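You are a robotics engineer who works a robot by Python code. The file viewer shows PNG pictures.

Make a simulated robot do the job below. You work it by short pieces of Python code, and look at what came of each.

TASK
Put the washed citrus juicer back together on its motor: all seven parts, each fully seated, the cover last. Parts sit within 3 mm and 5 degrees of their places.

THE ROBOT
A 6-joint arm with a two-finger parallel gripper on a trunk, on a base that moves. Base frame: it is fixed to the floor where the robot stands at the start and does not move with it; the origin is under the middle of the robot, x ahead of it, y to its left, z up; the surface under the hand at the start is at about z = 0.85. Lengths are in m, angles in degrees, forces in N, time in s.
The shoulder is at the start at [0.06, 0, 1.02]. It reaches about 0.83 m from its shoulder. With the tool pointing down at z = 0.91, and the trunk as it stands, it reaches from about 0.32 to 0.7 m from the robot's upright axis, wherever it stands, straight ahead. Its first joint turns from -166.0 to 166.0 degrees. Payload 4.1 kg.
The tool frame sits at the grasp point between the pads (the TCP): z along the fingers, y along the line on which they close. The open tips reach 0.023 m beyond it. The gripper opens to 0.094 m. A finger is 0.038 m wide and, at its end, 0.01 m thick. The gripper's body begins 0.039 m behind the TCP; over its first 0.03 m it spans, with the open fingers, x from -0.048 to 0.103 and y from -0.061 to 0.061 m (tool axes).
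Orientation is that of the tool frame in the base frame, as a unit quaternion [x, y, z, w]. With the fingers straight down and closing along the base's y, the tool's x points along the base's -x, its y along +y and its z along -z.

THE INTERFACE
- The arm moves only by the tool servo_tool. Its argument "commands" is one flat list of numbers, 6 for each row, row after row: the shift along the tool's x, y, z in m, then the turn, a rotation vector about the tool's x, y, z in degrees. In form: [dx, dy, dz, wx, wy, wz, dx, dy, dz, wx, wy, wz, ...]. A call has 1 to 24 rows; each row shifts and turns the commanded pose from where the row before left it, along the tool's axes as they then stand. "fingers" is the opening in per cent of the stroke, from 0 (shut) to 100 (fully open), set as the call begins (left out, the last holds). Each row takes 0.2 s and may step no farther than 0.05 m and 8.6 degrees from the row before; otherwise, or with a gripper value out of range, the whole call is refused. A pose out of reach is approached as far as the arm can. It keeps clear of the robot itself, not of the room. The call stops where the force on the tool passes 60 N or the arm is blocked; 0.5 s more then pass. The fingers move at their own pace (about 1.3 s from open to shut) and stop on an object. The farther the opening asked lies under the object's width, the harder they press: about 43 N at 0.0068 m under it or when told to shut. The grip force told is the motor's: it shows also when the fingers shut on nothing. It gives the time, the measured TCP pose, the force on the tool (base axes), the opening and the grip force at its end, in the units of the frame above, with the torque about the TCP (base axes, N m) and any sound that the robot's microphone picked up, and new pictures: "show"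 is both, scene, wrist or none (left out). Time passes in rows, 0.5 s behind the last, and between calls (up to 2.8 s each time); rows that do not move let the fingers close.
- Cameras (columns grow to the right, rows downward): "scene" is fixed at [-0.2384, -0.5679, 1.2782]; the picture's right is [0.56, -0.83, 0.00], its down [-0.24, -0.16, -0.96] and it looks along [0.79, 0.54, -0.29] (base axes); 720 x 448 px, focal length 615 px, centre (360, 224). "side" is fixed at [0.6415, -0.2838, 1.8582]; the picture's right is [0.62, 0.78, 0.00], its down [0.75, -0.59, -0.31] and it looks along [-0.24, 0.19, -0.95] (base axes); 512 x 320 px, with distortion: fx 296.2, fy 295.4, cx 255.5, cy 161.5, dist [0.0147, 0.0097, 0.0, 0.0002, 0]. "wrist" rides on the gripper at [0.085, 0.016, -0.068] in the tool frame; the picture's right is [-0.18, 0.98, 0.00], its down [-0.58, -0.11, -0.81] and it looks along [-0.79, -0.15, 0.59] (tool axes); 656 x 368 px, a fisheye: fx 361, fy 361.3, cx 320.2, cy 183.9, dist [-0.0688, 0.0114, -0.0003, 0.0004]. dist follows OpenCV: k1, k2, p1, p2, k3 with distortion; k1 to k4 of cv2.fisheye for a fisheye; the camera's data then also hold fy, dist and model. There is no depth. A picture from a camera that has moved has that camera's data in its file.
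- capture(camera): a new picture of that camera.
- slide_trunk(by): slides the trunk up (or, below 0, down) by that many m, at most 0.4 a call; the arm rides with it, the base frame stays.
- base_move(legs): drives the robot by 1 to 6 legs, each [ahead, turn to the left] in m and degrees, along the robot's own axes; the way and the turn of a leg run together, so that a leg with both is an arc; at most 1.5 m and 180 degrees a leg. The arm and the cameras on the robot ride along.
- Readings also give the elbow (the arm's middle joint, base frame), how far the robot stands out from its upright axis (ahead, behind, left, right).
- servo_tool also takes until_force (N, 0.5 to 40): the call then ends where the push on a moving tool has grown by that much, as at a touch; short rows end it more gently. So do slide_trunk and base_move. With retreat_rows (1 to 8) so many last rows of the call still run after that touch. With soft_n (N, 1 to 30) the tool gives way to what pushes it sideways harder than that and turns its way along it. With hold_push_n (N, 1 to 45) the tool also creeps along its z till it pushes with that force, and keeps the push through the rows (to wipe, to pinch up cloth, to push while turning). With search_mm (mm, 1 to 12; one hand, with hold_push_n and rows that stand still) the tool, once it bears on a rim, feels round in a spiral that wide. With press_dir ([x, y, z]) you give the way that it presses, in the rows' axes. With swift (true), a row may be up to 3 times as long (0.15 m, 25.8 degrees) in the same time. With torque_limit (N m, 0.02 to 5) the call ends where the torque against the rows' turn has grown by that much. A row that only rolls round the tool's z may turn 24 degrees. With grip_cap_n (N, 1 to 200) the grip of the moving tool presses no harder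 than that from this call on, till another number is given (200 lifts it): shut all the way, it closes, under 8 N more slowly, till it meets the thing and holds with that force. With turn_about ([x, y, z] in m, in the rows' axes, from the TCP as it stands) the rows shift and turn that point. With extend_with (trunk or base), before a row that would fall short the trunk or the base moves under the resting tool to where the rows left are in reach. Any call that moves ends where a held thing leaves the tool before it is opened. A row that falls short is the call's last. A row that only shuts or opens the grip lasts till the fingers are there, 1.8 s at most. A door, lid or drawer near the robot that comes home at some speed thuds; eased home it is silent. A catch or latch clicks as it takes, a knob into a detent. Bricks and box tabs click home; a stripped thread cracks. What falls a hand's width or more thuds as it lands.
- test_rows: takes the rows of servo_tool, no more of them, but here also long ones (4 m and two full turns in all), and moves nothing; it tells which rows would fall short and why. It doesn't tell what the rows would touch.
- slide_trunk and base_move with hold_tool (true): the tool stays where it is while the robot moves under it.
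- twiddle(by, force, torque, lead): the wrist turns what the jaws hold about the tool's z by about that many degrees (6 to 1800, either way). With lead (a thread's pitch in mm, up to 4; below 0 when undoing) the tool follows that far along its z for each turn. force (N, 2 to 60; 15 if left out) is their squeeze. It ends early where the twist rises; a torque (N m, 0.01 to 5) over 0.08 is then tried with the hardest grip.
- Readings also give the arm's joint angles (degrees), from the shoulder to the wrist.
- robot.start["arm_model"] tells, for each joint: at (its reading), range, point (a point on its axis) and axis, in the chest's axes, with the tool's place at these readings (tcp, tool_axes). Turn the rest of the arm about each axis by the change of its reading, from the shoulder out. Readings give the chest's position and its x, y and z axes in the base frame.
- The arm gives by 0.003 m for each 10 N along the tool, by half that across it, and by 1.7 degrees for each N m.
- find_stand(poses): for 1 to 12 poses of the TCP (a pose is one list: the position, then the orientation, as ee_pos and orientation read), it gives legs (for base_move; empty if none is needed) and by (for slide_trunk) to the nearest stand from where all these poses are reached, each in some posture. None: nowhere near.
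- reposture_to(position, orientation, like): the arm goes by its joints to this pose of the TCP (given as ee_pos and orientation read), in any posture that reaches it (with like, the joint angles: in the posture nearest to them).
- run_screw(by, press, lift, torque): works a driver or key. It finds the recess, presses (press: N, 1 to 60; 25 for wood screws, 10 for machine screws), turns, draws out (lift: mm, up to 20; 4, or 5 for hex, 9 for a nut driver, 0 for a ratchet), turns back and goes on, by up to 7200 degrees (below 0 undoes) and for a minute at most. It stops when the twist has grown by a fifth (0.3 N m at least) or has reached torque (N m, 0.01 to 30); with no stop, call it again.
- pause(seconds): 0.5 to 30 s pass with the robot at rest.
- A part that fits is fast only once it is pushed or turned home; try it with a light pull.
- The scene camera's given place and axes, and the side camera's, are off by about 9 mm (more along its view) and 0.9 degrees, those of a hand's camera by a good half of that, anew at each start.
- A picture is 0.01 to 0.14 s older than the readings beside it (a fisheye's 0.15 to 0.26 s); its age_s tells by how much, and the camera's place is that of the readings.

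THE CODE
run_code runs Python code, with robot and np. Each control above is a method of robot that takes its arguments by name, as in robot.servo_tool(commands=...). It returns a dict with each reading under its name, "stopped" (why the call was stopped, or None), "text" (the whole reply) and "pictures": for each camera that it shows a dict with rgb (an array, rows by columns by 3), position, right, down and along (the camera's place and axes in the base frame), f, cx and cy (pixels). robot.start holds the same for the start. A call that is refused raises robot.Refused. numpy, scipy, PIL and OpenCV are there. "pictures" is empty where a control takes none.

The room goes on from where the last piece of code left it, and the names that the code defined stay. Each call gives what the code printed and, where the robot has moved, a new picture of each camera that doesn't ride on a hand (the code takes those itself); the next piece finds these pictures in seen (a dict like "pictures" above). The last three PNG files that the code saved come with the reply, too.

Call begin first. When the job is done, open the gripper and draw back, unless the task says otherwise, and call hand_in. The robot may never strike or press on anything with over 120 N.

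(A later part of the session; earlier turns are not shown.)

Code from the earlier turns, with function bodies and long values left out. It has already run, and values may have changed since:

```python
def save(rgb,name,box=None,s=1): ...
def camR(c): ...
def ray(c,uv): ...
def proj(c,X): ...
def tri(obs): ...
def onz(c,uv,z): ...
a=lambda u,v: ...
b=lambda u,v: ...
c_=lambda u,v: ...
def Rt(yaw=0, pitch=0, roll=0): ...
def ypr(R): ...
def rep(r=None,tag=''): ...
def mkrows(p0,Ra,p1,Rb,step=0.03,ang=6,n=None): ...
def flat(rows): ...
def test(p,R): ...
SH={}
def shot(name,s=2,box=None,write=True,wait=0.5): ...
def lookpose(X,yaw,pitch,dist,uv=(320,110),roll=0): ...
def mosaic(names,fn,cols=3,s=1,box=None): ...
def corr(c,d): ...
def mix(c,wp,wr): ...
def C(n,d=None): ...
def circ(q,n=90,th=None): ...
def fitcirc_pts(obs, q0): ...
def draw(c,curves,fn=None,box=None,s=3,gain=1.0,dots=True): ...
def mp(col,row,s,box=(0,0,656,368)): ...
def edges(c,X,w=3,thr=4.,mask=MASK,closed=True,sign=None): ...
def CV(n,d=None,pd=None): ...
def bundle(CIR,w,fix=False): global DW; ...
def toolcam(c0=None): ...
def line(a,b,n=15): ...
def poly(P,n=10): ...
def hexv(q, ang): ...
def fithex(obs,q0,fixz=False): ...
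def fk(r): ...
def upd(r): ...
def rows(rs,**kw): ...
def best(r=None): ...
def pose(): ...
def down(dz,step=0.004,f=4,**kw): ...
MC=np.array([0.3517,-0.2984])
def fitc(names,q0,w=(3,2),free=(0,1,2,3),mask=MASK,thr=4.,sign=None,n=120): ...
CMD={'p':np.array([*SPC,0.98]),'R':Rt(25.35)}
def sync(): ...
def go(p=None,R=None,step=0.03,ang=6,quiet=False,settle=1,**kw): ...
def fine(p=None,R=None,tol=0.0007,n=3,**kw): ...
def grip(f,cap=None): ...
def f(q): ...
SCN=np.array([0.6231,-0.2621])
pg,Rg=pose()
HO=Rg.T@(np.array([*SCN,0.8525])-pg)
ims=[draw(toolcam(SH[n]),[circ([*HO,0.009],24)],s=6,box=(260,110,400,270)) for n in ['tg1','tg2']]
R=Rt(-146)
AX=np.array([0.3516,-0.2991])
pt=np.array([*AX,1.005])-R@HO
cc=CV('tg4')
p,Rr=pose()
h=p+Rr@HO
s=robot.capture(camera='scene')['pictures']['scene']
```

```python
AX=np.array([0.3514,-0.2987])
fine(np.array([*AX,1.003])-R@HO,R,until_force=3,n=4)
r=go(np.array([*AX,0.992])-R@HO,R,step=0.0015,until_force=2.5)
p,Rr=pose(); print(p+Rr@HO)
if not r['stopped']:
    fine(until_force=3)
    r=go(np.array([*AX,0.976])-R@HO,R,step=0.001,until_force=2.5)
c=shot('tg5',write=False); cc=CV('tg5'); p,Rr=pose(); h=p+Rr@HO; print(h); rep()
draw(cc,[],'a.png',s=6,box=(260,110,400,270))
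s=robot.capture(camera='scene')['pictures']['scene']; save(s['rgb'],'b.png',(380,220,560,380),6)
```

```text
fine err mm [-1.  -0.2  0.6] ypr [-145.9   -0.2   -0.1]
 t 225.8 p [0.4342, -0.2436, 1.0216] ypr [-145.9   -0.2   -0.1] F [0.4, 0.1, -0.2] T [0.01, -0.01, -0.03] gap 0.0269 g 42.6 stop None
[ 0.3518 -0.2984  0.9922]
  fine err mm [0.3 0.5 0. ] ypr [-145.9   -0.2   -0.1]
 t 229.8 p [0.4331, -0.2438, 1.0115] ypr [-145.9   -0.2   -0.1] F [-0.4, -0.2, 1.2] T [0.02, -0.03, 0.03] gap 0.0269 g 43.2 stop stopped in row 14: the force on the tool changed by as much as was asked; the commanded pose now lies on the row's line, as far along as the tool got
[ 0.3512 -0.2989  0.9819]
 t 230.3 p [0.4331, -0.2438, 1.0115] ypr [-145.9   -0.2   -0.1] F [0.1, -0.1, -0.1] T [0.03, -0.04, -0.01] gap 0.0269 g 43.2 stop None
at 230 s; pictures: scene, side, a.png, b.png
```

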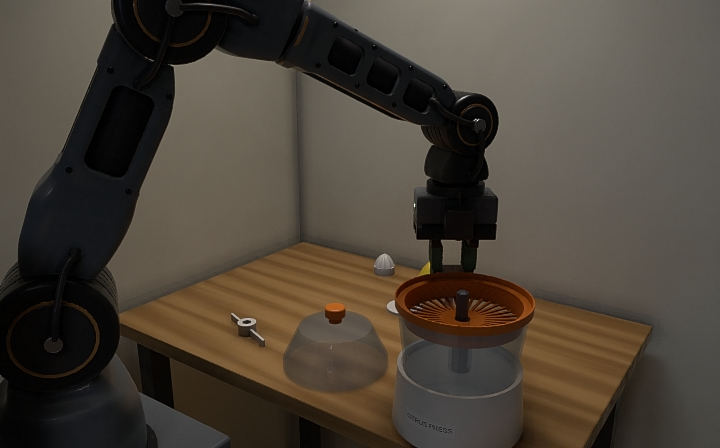

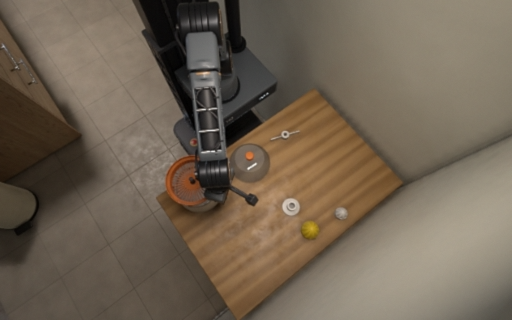

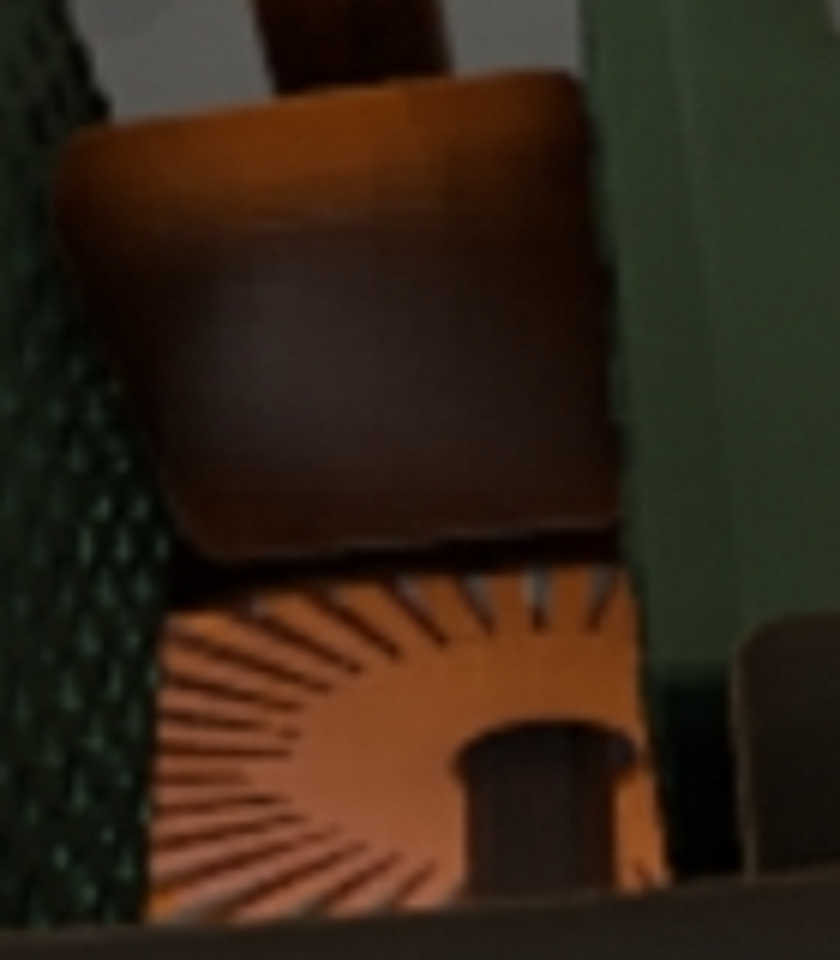

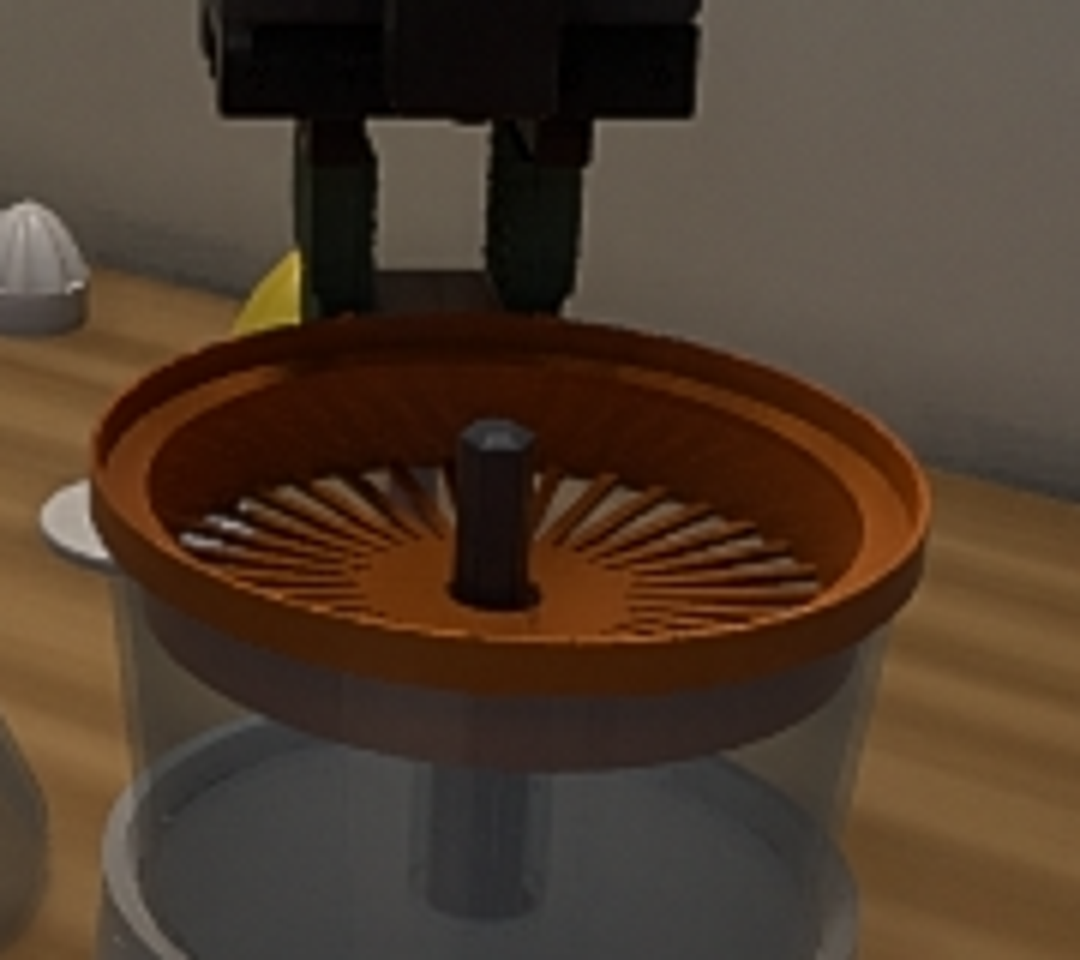

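```python
grip(48)
r=go(CMD['p']+[0,0,0.06],step=0.008)
grip(100)
for n,(yaw,pitch,d) in {'u0':(-110,10,0.18),'u1':(-40,20,0.17),'u2':(30,20,0.17)}.items():
    p,R=lookpose([*MC,1.0],yaw,pitch,d); r=go(p,R,ang=8); shot(n,write=False)
U=['u0','u1','u2']
print('ledge',fitc(U,[*AX,1.0015,0.0652]))
print('rim',fitc(U,[*AX,1.009,0.0763],w=(2,1.5)))
mosaic(U,'b.png',cols=2,s=1.5)
mosaic(U,'a.png',cols=3,s=8,box=(280,80,360,180))
```

```text
grip t 231.5 p [0.4331, -0.2438, 1.0114] ypr [-145.9   -0.2   -0.1] F [-0.1, -0.7, 0.9] T [0.02, -0.02, 0.03] gap 0.0452 g 0.0 stop None
 t 233.5 p [0.4321, -0.2429, 1.0718] ypr [-145.9   -0.2   -0.1] F [0.6, 0.5, 0.5] T [-0.02, 0.02, 0.01] gap 0.0452 g 0.0 stop None
grip t 235.2 p [0.4321, -0.243, 1.0715] ypr [-145.9   -0.2   -0.1] F [0.3, 0.2, 0.3] T [-0.02, 0.03, 0.0] gap 0.0941 g 0.0 stop None
 t 236.6 p [0.3643, -0.2821, 1.072] ypr [-110.    10.3    0.2] F [0.0, 0.5, -0.2] T [-0.03, -0.01, 0.01] gap 0.0941 g 0.2 stop None
 t 239.5 p [0.3505, -0.2911, 1.0631] ypr [-39.8  19.9   0.3] F [-0.4, 0.6, -0.1] T [-0.01, 0.02, 0.02] gap 0.0941 g 0.1 stop None
 t 242.2 p [0.3434, -0.297, 1.0636] ypr [30.2 19.8  0.2] F [-0.7, 0.1, 0.9] T [-0.01, 0.0, -0.02] gap 0.0941 g 0.0 stop None
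ledge (array([ 0.3518, -0.2995,  1.001 ,  0.0655]), 0.21, 211)
rim (array([ 0.3518, -0.2993,  1.0081,  0.0766]), 0.2, 90)
at 243 s; pictures: scene, side, b.png, a.png
```

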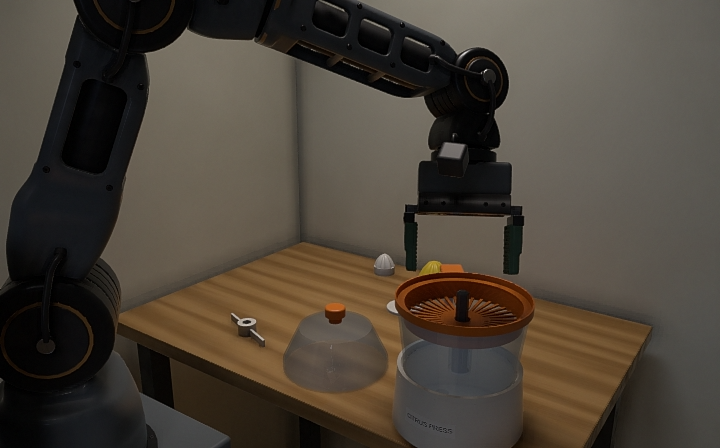

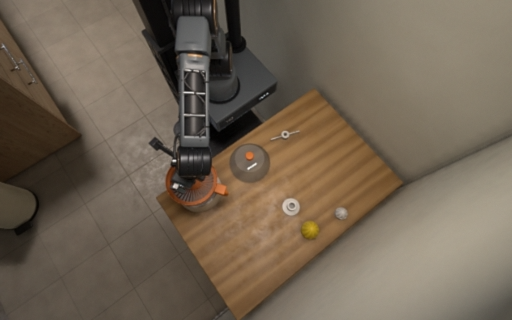

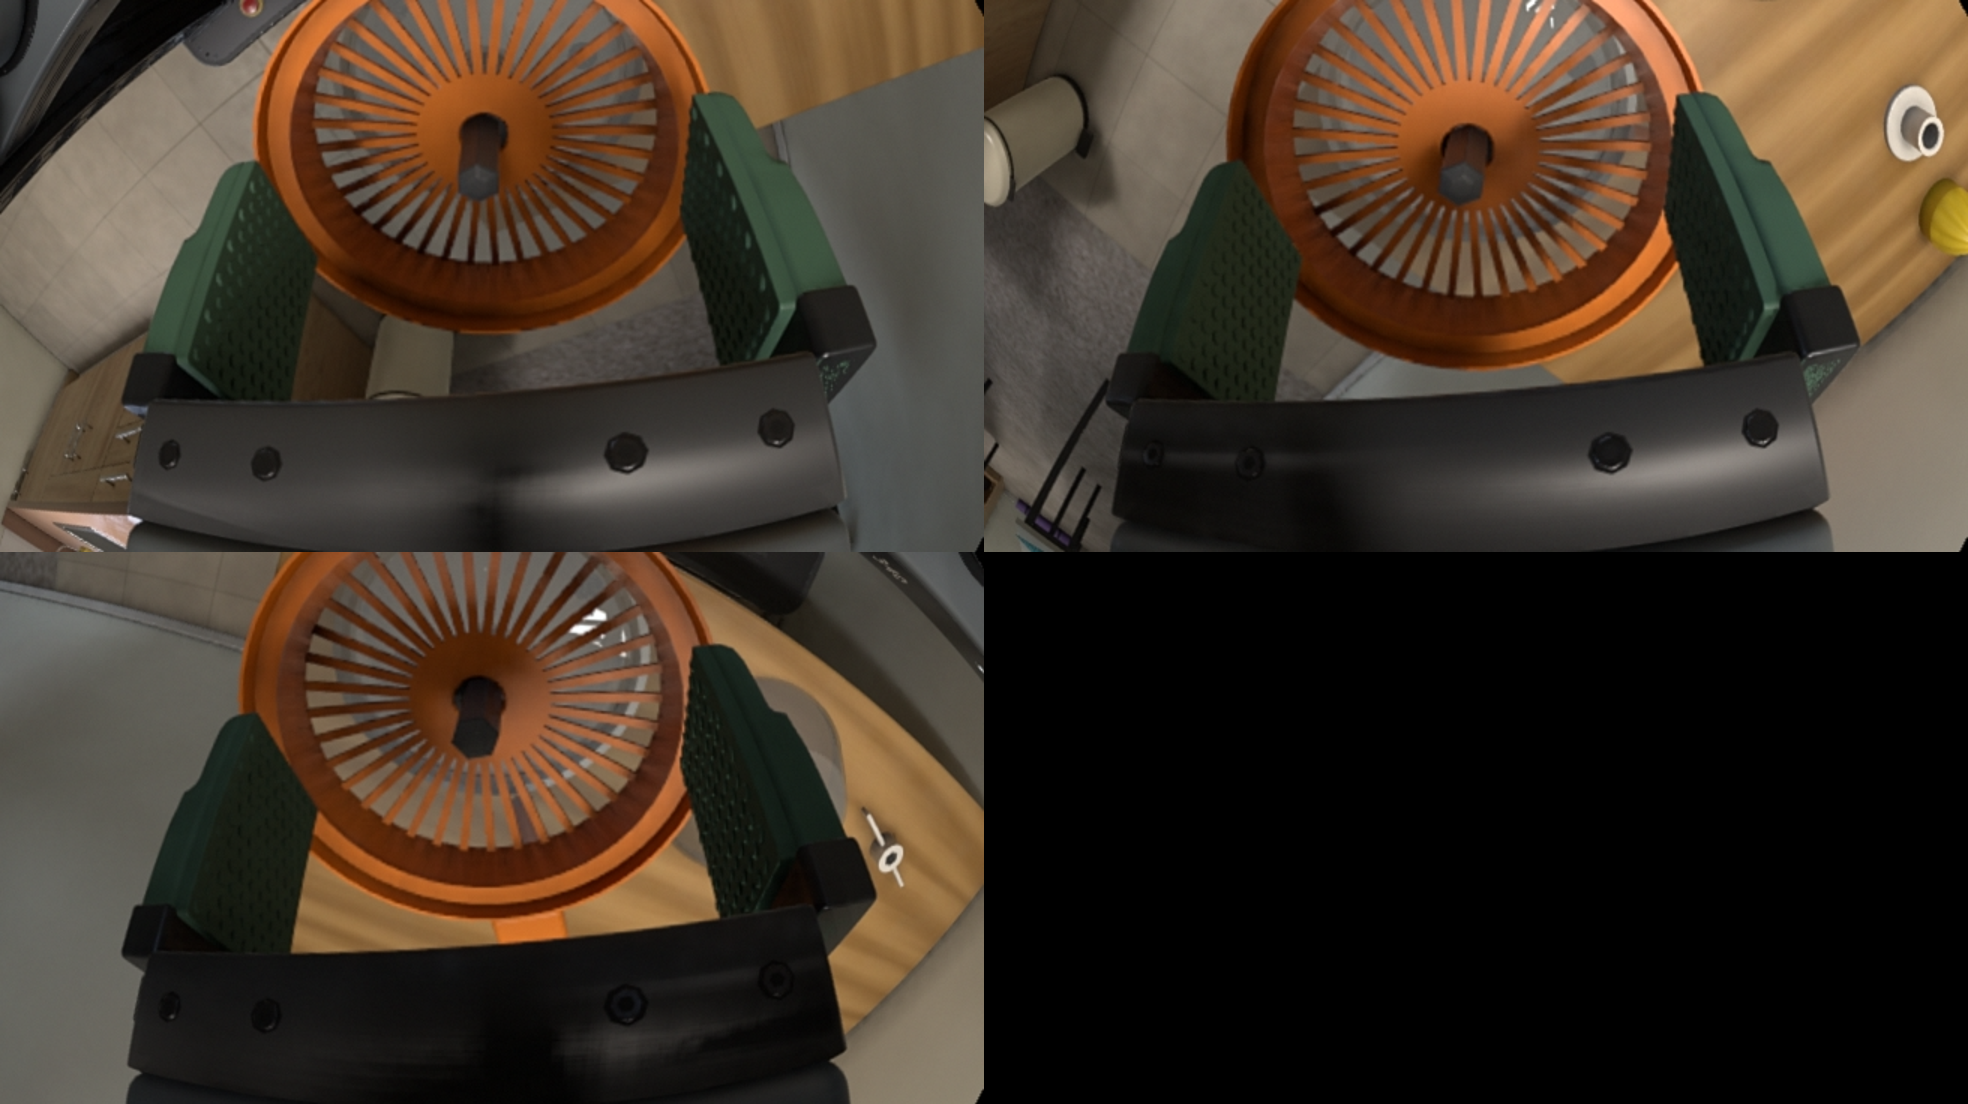

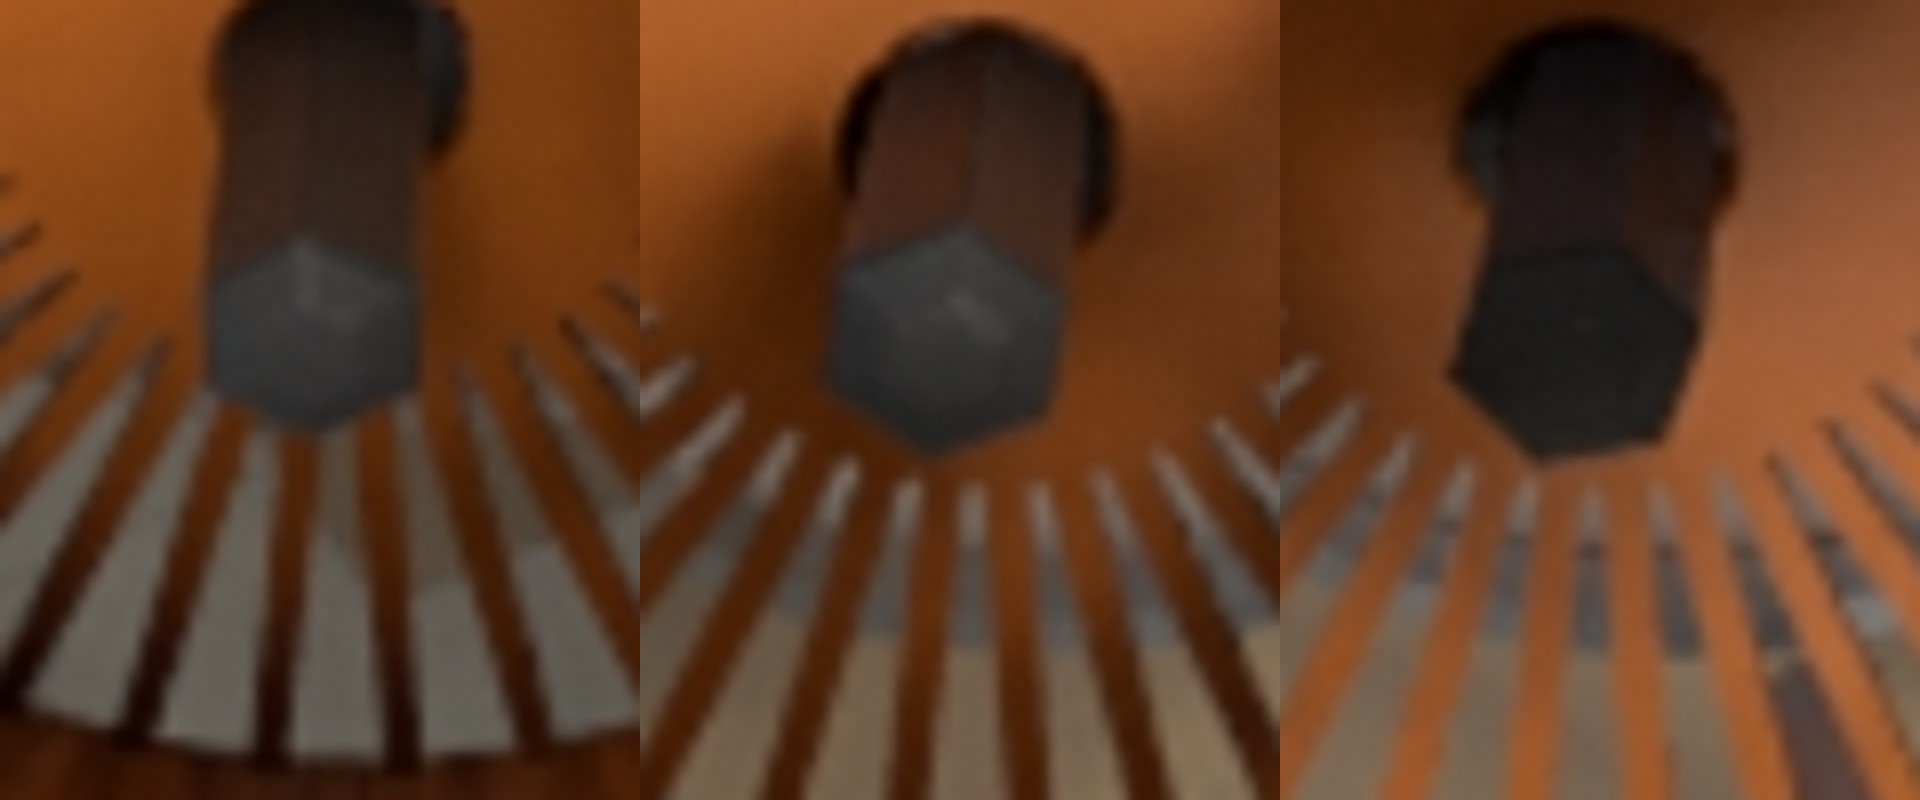

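```python
bx=(280,80,360,180)
obs=[(CV('u0'),mp(0,0,8,bx)([(305,238),(417,283),(418,390),(312,435),(208,392),(207,290)])),(CV('u1'),mp(1,0,8,bx)([(963,225),(1068,298),(1048,413),(930,460),(825,388),(843,270)])),(CV('u2'),mp(2,0,8,bx)([(1612,245),(1700,325),(1662,438),(1540,465),(1450,378),(1490,265)]))]
q,ang,e=fithex(obs,[0.3515,-0.299,1.012,0.0069]); print(q,ang,e)
for o in obs: print(fithex([o],[0.3515,-0.299,1.0122,0.0069],fixz=True))
r=go([0.36,-0.25,1.09],Rt(50,0),ang=8)
r=go([0.376,0.06,1.05],Rt(72.5,0))
WC=np.array([0.3762,0.0629])
p,R=lookpose([*WC,0.87],72.5,20,0.19); print(p); r=go(p,R); shot('w2',write=False)
R=Rt(72.5); r=go([*WC,0.93],R,step=0.015); fine(); shot('w3',write=False)
print(fitc(['w0','w1','w2','w3'],[*WC,0.8697,0.014]))
mosaic(['w2','w3'],'a.png',cols=2,s=6,box=(240,0,400,220))
```

```text
[ 0.3512 -0.2989  1.0128  0.007 ] 2.628868755349044 0.41222962208606273
(array([ 0.3509, -0.2991,  1.0122,  0.0071]), np.float64(1.110723031756308), np.float64(0.29775516009190933))
(array([ 0.3515, -0.2992,  1.0122,  0.007 ]), np.float64(3.144052691479268), np.float64(0.21752611584803433))
(array([ 0.3515, -0.2989,  1.0122,  0.0069]), np.float64(3.316345758445408), np.float64(0.2945630262008216))
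 t 244.2 p [0.3587, -0.2495, 1.0891] ypr [49.9  0.1  0. ] F [-0.4, -0.3, 0.5] T [0.0, 0.0, 0.0] gap 0.0941 g 0.0 stop None
 t 246.8 p [0.3764, 0.0581, 1.0505] ypr [72.4 -0.2 -0.1] F [0.0, 0.2, 0.0] T [0.01, -0.01, -0.01] gap 0.0941 g 0.1 stop None
[0.3652 0.0539 0.9525]
 t 248.3 p [0.3656, 0.0543, 0.9524] ypr [72.3 19.8 -0.1] F [0.9, -0.5, 0.0] T [-0.04, 0.02, 0.0] gap 0.0941 g 0.0 stop None
 t 250.0 p [0.3774, 0.0624, 0.9313] ypr [72.3 -0.1 -0.2] F [-0.6, -0.4, 0.1] T [-0.02, 0.0, 0.02] gap 0.0941 g 0.1 stop None
  fine err mm [-0.1 -0.4 -0.1] ypr [72.4 -0.1 -0.3]
(array([0.376, 0.063, 0.87 , 0.014]), 0.15, 377)
at 252 s; pictures: scene, side, a.png
```

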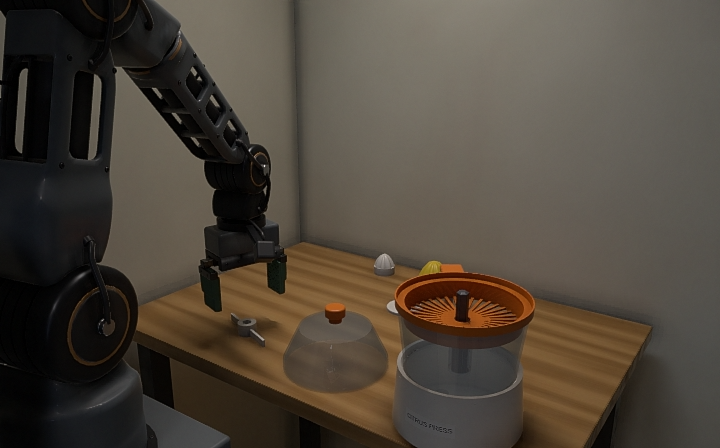

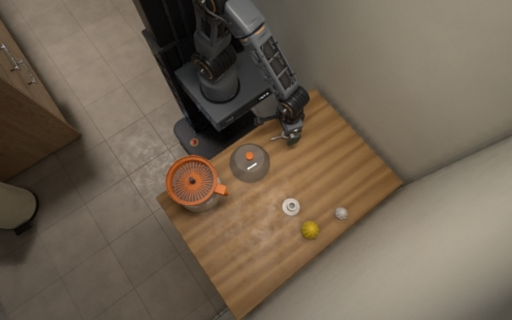

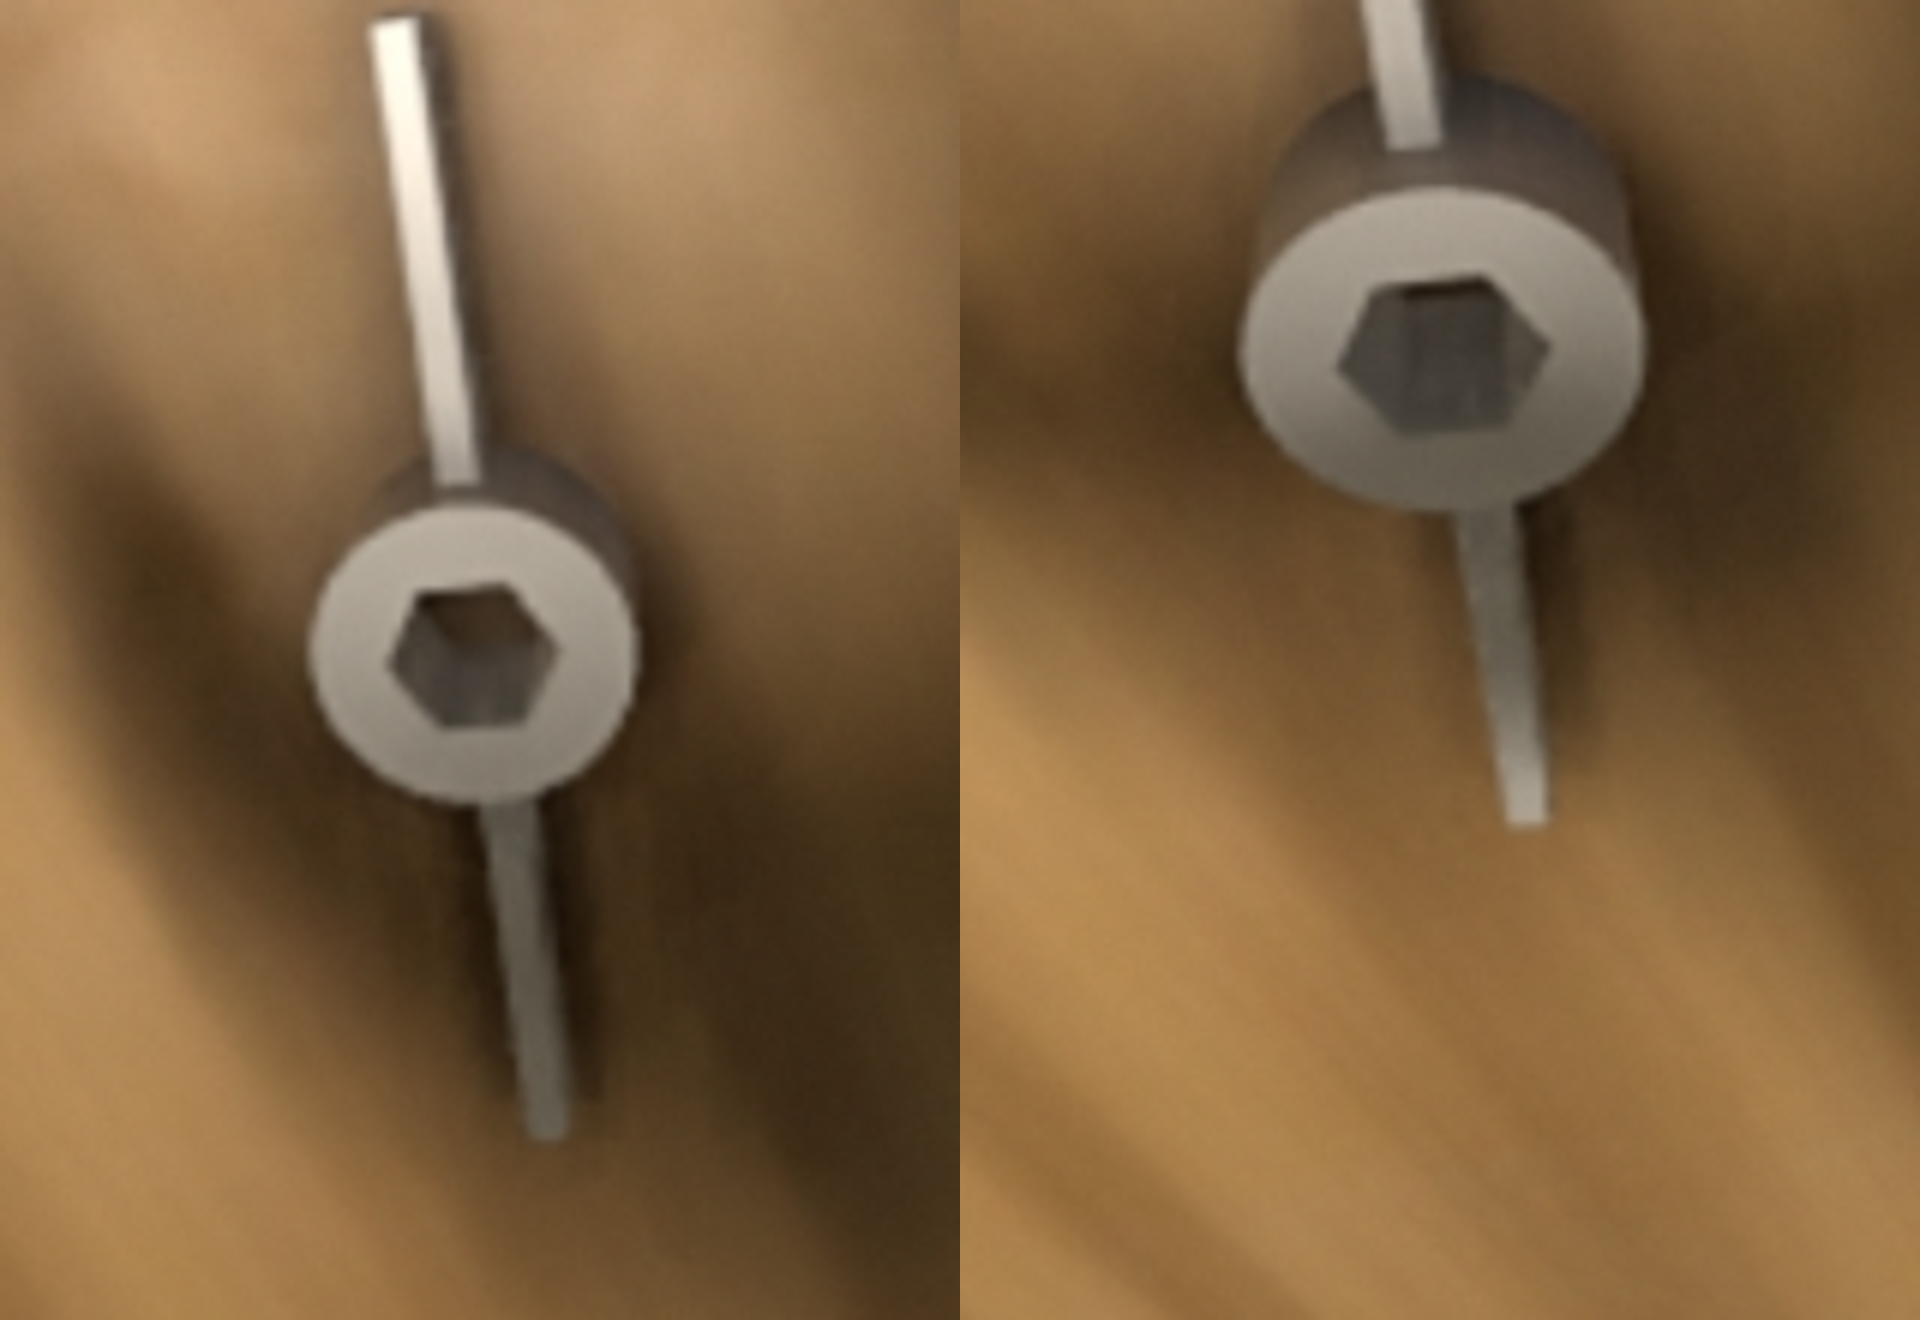

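```python
bx=(240,0,400,220)
A=mp(0,0,6,bx)([(418,593),(506,582),(560,650),(524,726),(441,731),(387,663)]);B=mp(1,0,6,bx)([(1373,290),(1483,273),(1551,346),(1508,428),(1403,438),(1337,368)])
print(fithex([(CV('w2'),A),(CV('w3'),B)],[*WC,0.87,0.0074]))
a1=onz(CV('w2'),mp(0,0,6,bx)([(394,25)])[0],0.862);a2=onz(CV('w2'),mp(0,0,6,bx)([(547,1138)])[0],0.862); d=a2-a1; print(np.degrees(np.arctan2(d[1],d[0])),np.linalg.norm(d))
WC=np.array([0.376,0.063])
grip(50)
r=go([*WC,0.878],R,step=0.004,until_force=4); fine(until_force=4)
grip(0,30)
c=shot('wg1',write=False); pg,Rg=pose(); WO=Rg.T@(np.array([*WC,0.87])-pg); print(WO)
r=go([*WC,0.92],R,step=0.006)
c=shot('wg2',write=False)
ims=[draw(toolcam(SH[n]),[circ([*WO,0.014],24)],s=7,box=(260,80,380,220),gain=1.5) for n in ['wg1','wg2']]
mosaic(ims,'a.png',cols=2)
```

```text
(array([0.3774, 0.0652, 0.8637, 0.0079]), np.float64(39.76210244386269), np.float64(0.3367345722854583))
69.50615516518776 0.11099426731644521
grip t 253.4 p [0.3762, 0.0626, 0.9296] ypr [72.3 -0.1 -0.2] F [-0.2, -0.1, 0.2] T [0.01, 0.0, 0.0] gap 0.0471 g 0.1 stop None
 t 256.7 p [0.3767, 0.0621, 0.8783] ypr [72.3 -0.1 -0.2] F [-0.1, -0.6, -0.2] T [0.02, 0.0, 0.0] gap 0.0471 g 0.0 stop None
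  fine err mm [0.4 0.4 0.1] ypr [72.1 -0.1  0.2]
grip t 261.7 p [0.3767, 0.0638, 0.8777] ypr [72.  -0.1  0.1] F [0.4, 0.2, 0.6] T [0.03, 0.02, 0.02] gap 0.028 g 26.8 stop None
[ 0.0008 -0.0001  0.0078]
 t 264.1 p [0.3759, 0.064, 0.9225] ypr [72.  -0.1  0.1] F [0.2, -0.2, -0.3] T [-0.04, -0.01, -0.03] gap 0.028 g 27.0 stop None
at 265 s; pictures: scene, side, a.png
```

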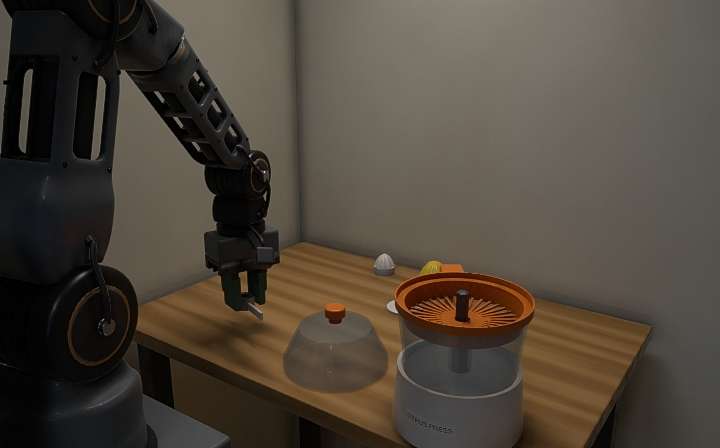

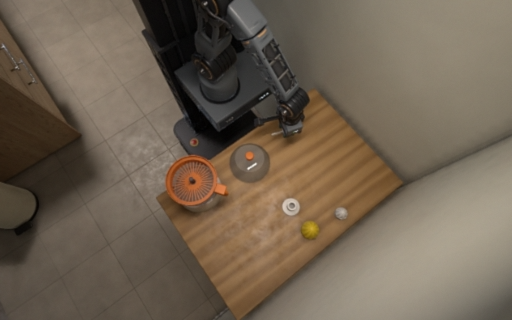

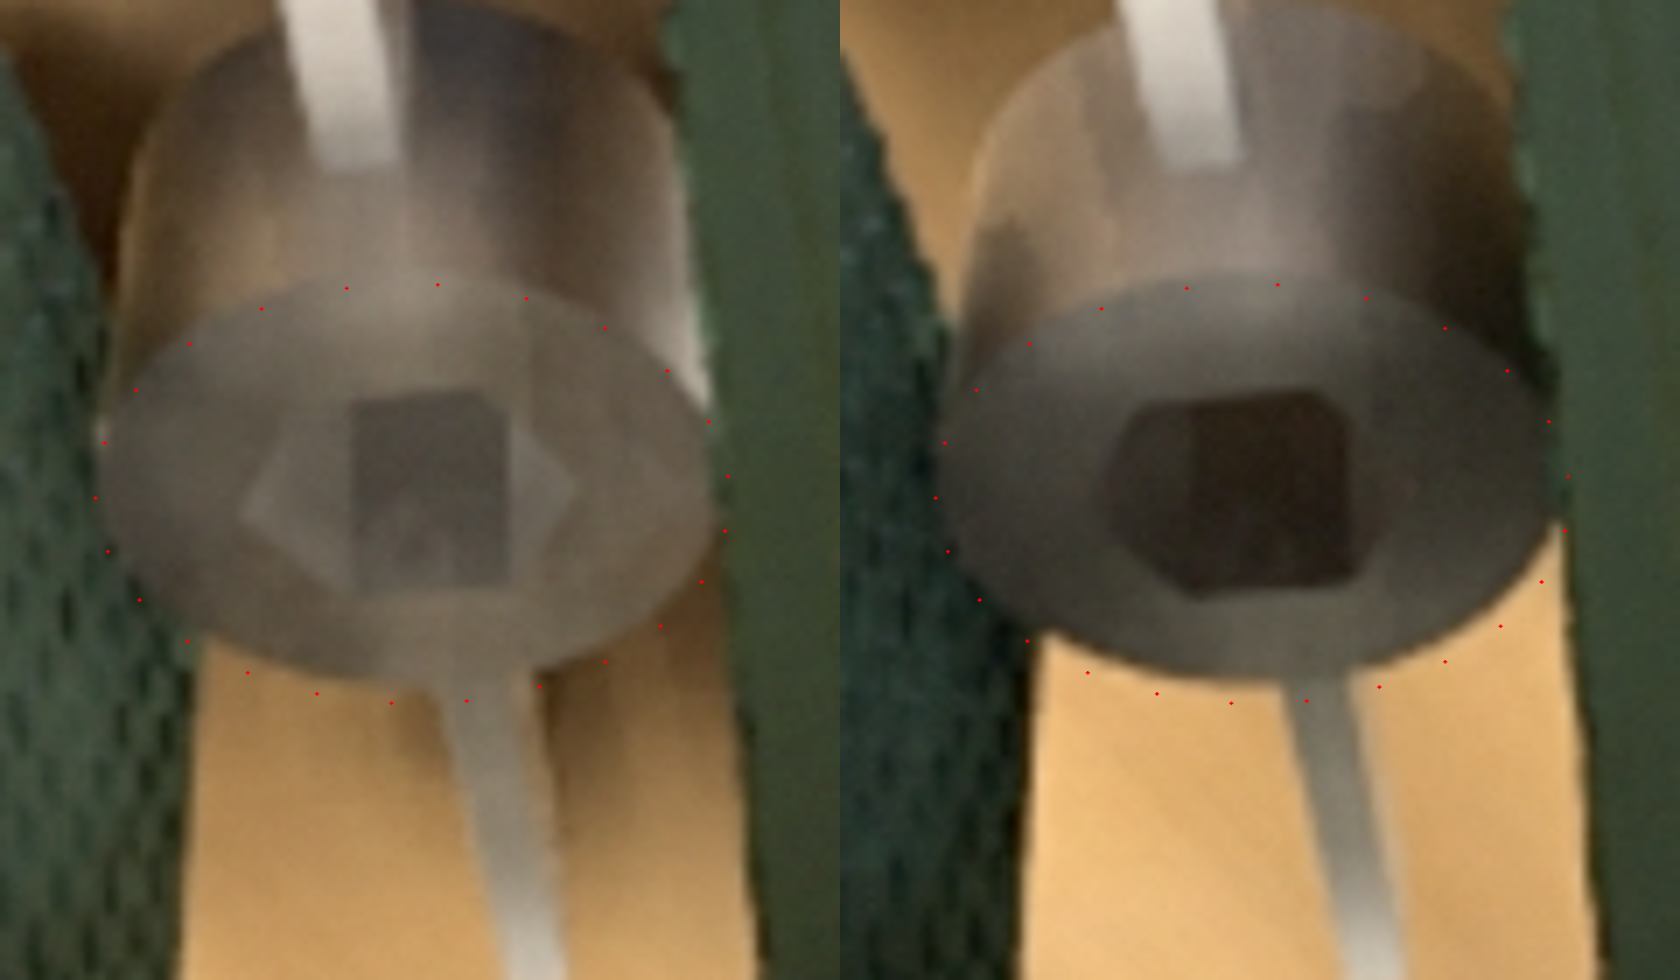

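```python
tc=toolcam(SH['wg2']); NOM=np.zeros((368,656),np.uint8)
q,e,n=fitc([tc],[*WO,0.014],w=(4,2),free=(0,1,2),mask=NOM); print(q,e,n)
q2,e,n=fitc([tc],[*WO,0.014],w=(4,2),free=(0,1),mask=NOM); print(q2,e,n)
WO=np.array([0.0013,-0.0002,0.0083]); WB=WO+[0,0,0.02]
SPT=np.array([0.3513,-0.299])
r=go([*WC,1.09],R,step=0.025)
R=Rt(34.7)
r=go(np.array([*SPT,1.06])-R@WB,R,step=0.025)
r=go(np.array([*SPT,1.04])-R@WB,R,step=0.006); fine()
c=shot('wg3',write=False); cc=CV('wg3'); p,Rr=pose(); print(p+Rr@WB)
draw(cc,[poly(hexv([*SPT,1.0125,0.0069],2.3),3)],'a.png',s=6,box=(240,30,400,210),gain=1.5)
s=robot.capture(camera='scene')['pictures']['scene']; save(s['rgb'],'b.png',(400,220,530,340),7)
```

```text
[-0.0003 -0.0004  0.0097  0.014 ] 0.15 104
[0.0015 0.0002 0.0078 0.014 ] 0.5 87
 t 266.5 p [0.3747, 0.0637, 1.0914] ypr [72.  -0.   0.3] F [0.0, -0.4, -0.2] T [0.05, 0.01, -0.02] gap 0.028 g 26.8 stop None
 t 270.0 p [0.35, -0.2954, 1.0914] ypr [34.7  0.2  0.3] F [-0.9, -0.2, 0.8] T [-0.02, -0.01, 0.02] gap 0.028 g 26.4 stop None
 t 271.2 p [0.3517, -0.2953, 1.0694] ypr [34.7  0.2  0.3] F [-0.1, 0.2, -0.8] T [0.0, -0.01, 0.01] gap 0.028 g 27.2 stop None
  fine err mm [ 0.1 -0.4  0.3] ypr [34.7  0.2  0.2]
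[ 0.3512 -0.2993  1.0399]
at 273 s; pictures: scene, side, a.png, b.png
```

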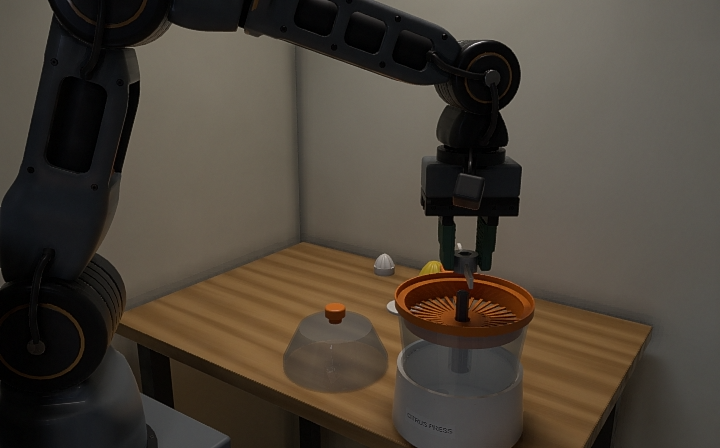

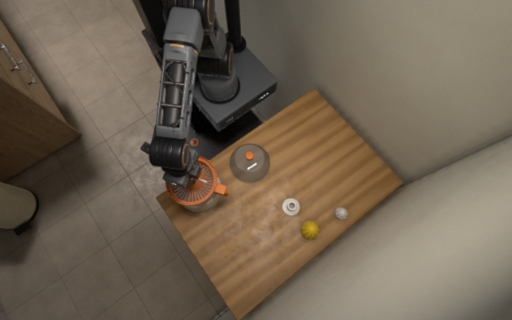

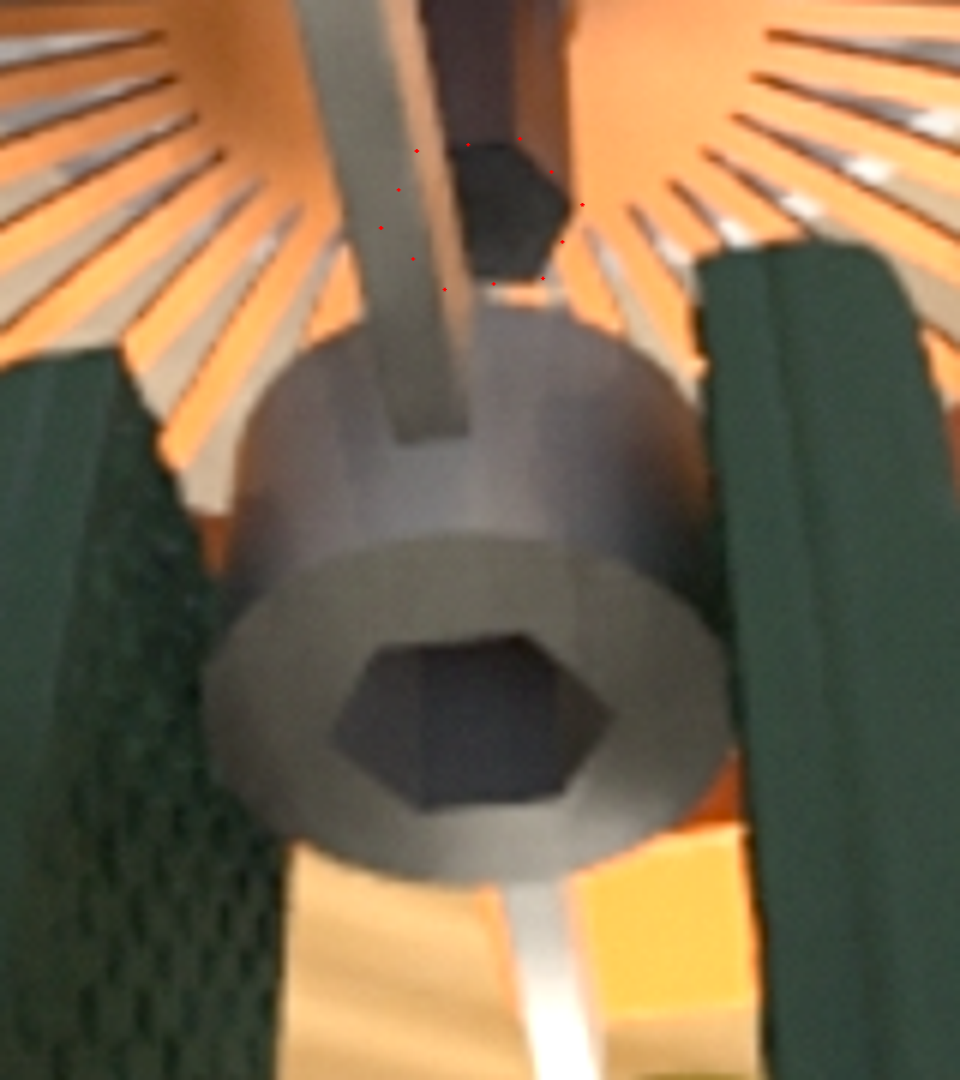

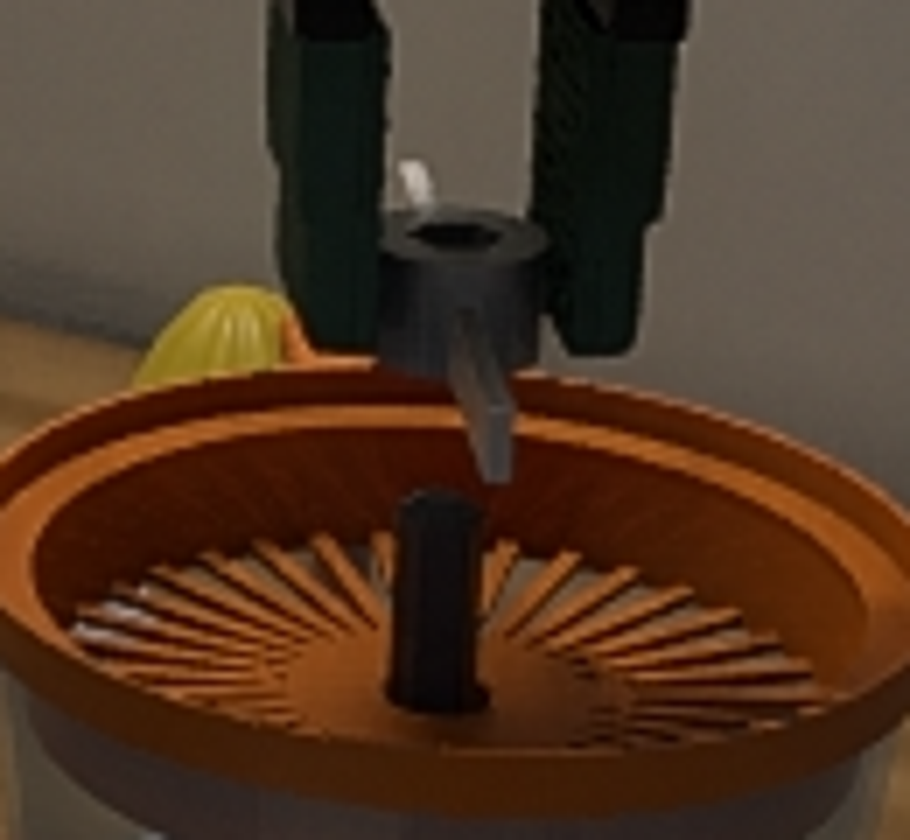

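```python
WB=np.array([0.0006,-0.0002,0.0285])
fine(np.array([*SPT,1.019])-R@WB,R,until_force=3,n=4,tol=0.0006)
r=go(np.array([*SPT,1.0])-R@WB,R,step=0.001,until_force=3)
p,Rr=pose(); print(p+Rr@WB)
c=shot('wg4',write=False); rep()
draw(CV('wg4'),[],'a.png',s=6,box=(240,30,400,210),gain=1.5)
s=robot.capture(camera='scene')['pictures']['scene']; save(s['rgb'],'b.png',(400,220,530,340),7)
```

```text
fine err mm [-0.9  0.9  0.7] ypr [34.6  0.3  0.1]
 t 281.3 p [0.3511, -0.2976, 1.0278] ypr [34.7  0.4 -0. ] F [0.6, 0.4, 0.3] T [-0.02, 0.01, 0.0] gap 0.028 g 26.8 stop None
[ 0.3502 -0.2979  0.999 ]
 t 281.8 p [0.3511, -0.2976, 1.0278] ypr [34.7  0.3  0.1] F [0.5, 0.0, -0.5] T [-0.04, 0.03, -0.02] gap 0.028 g 26.8 stop None
at 282 s; pictures: scene, side, a.png, b.png
```

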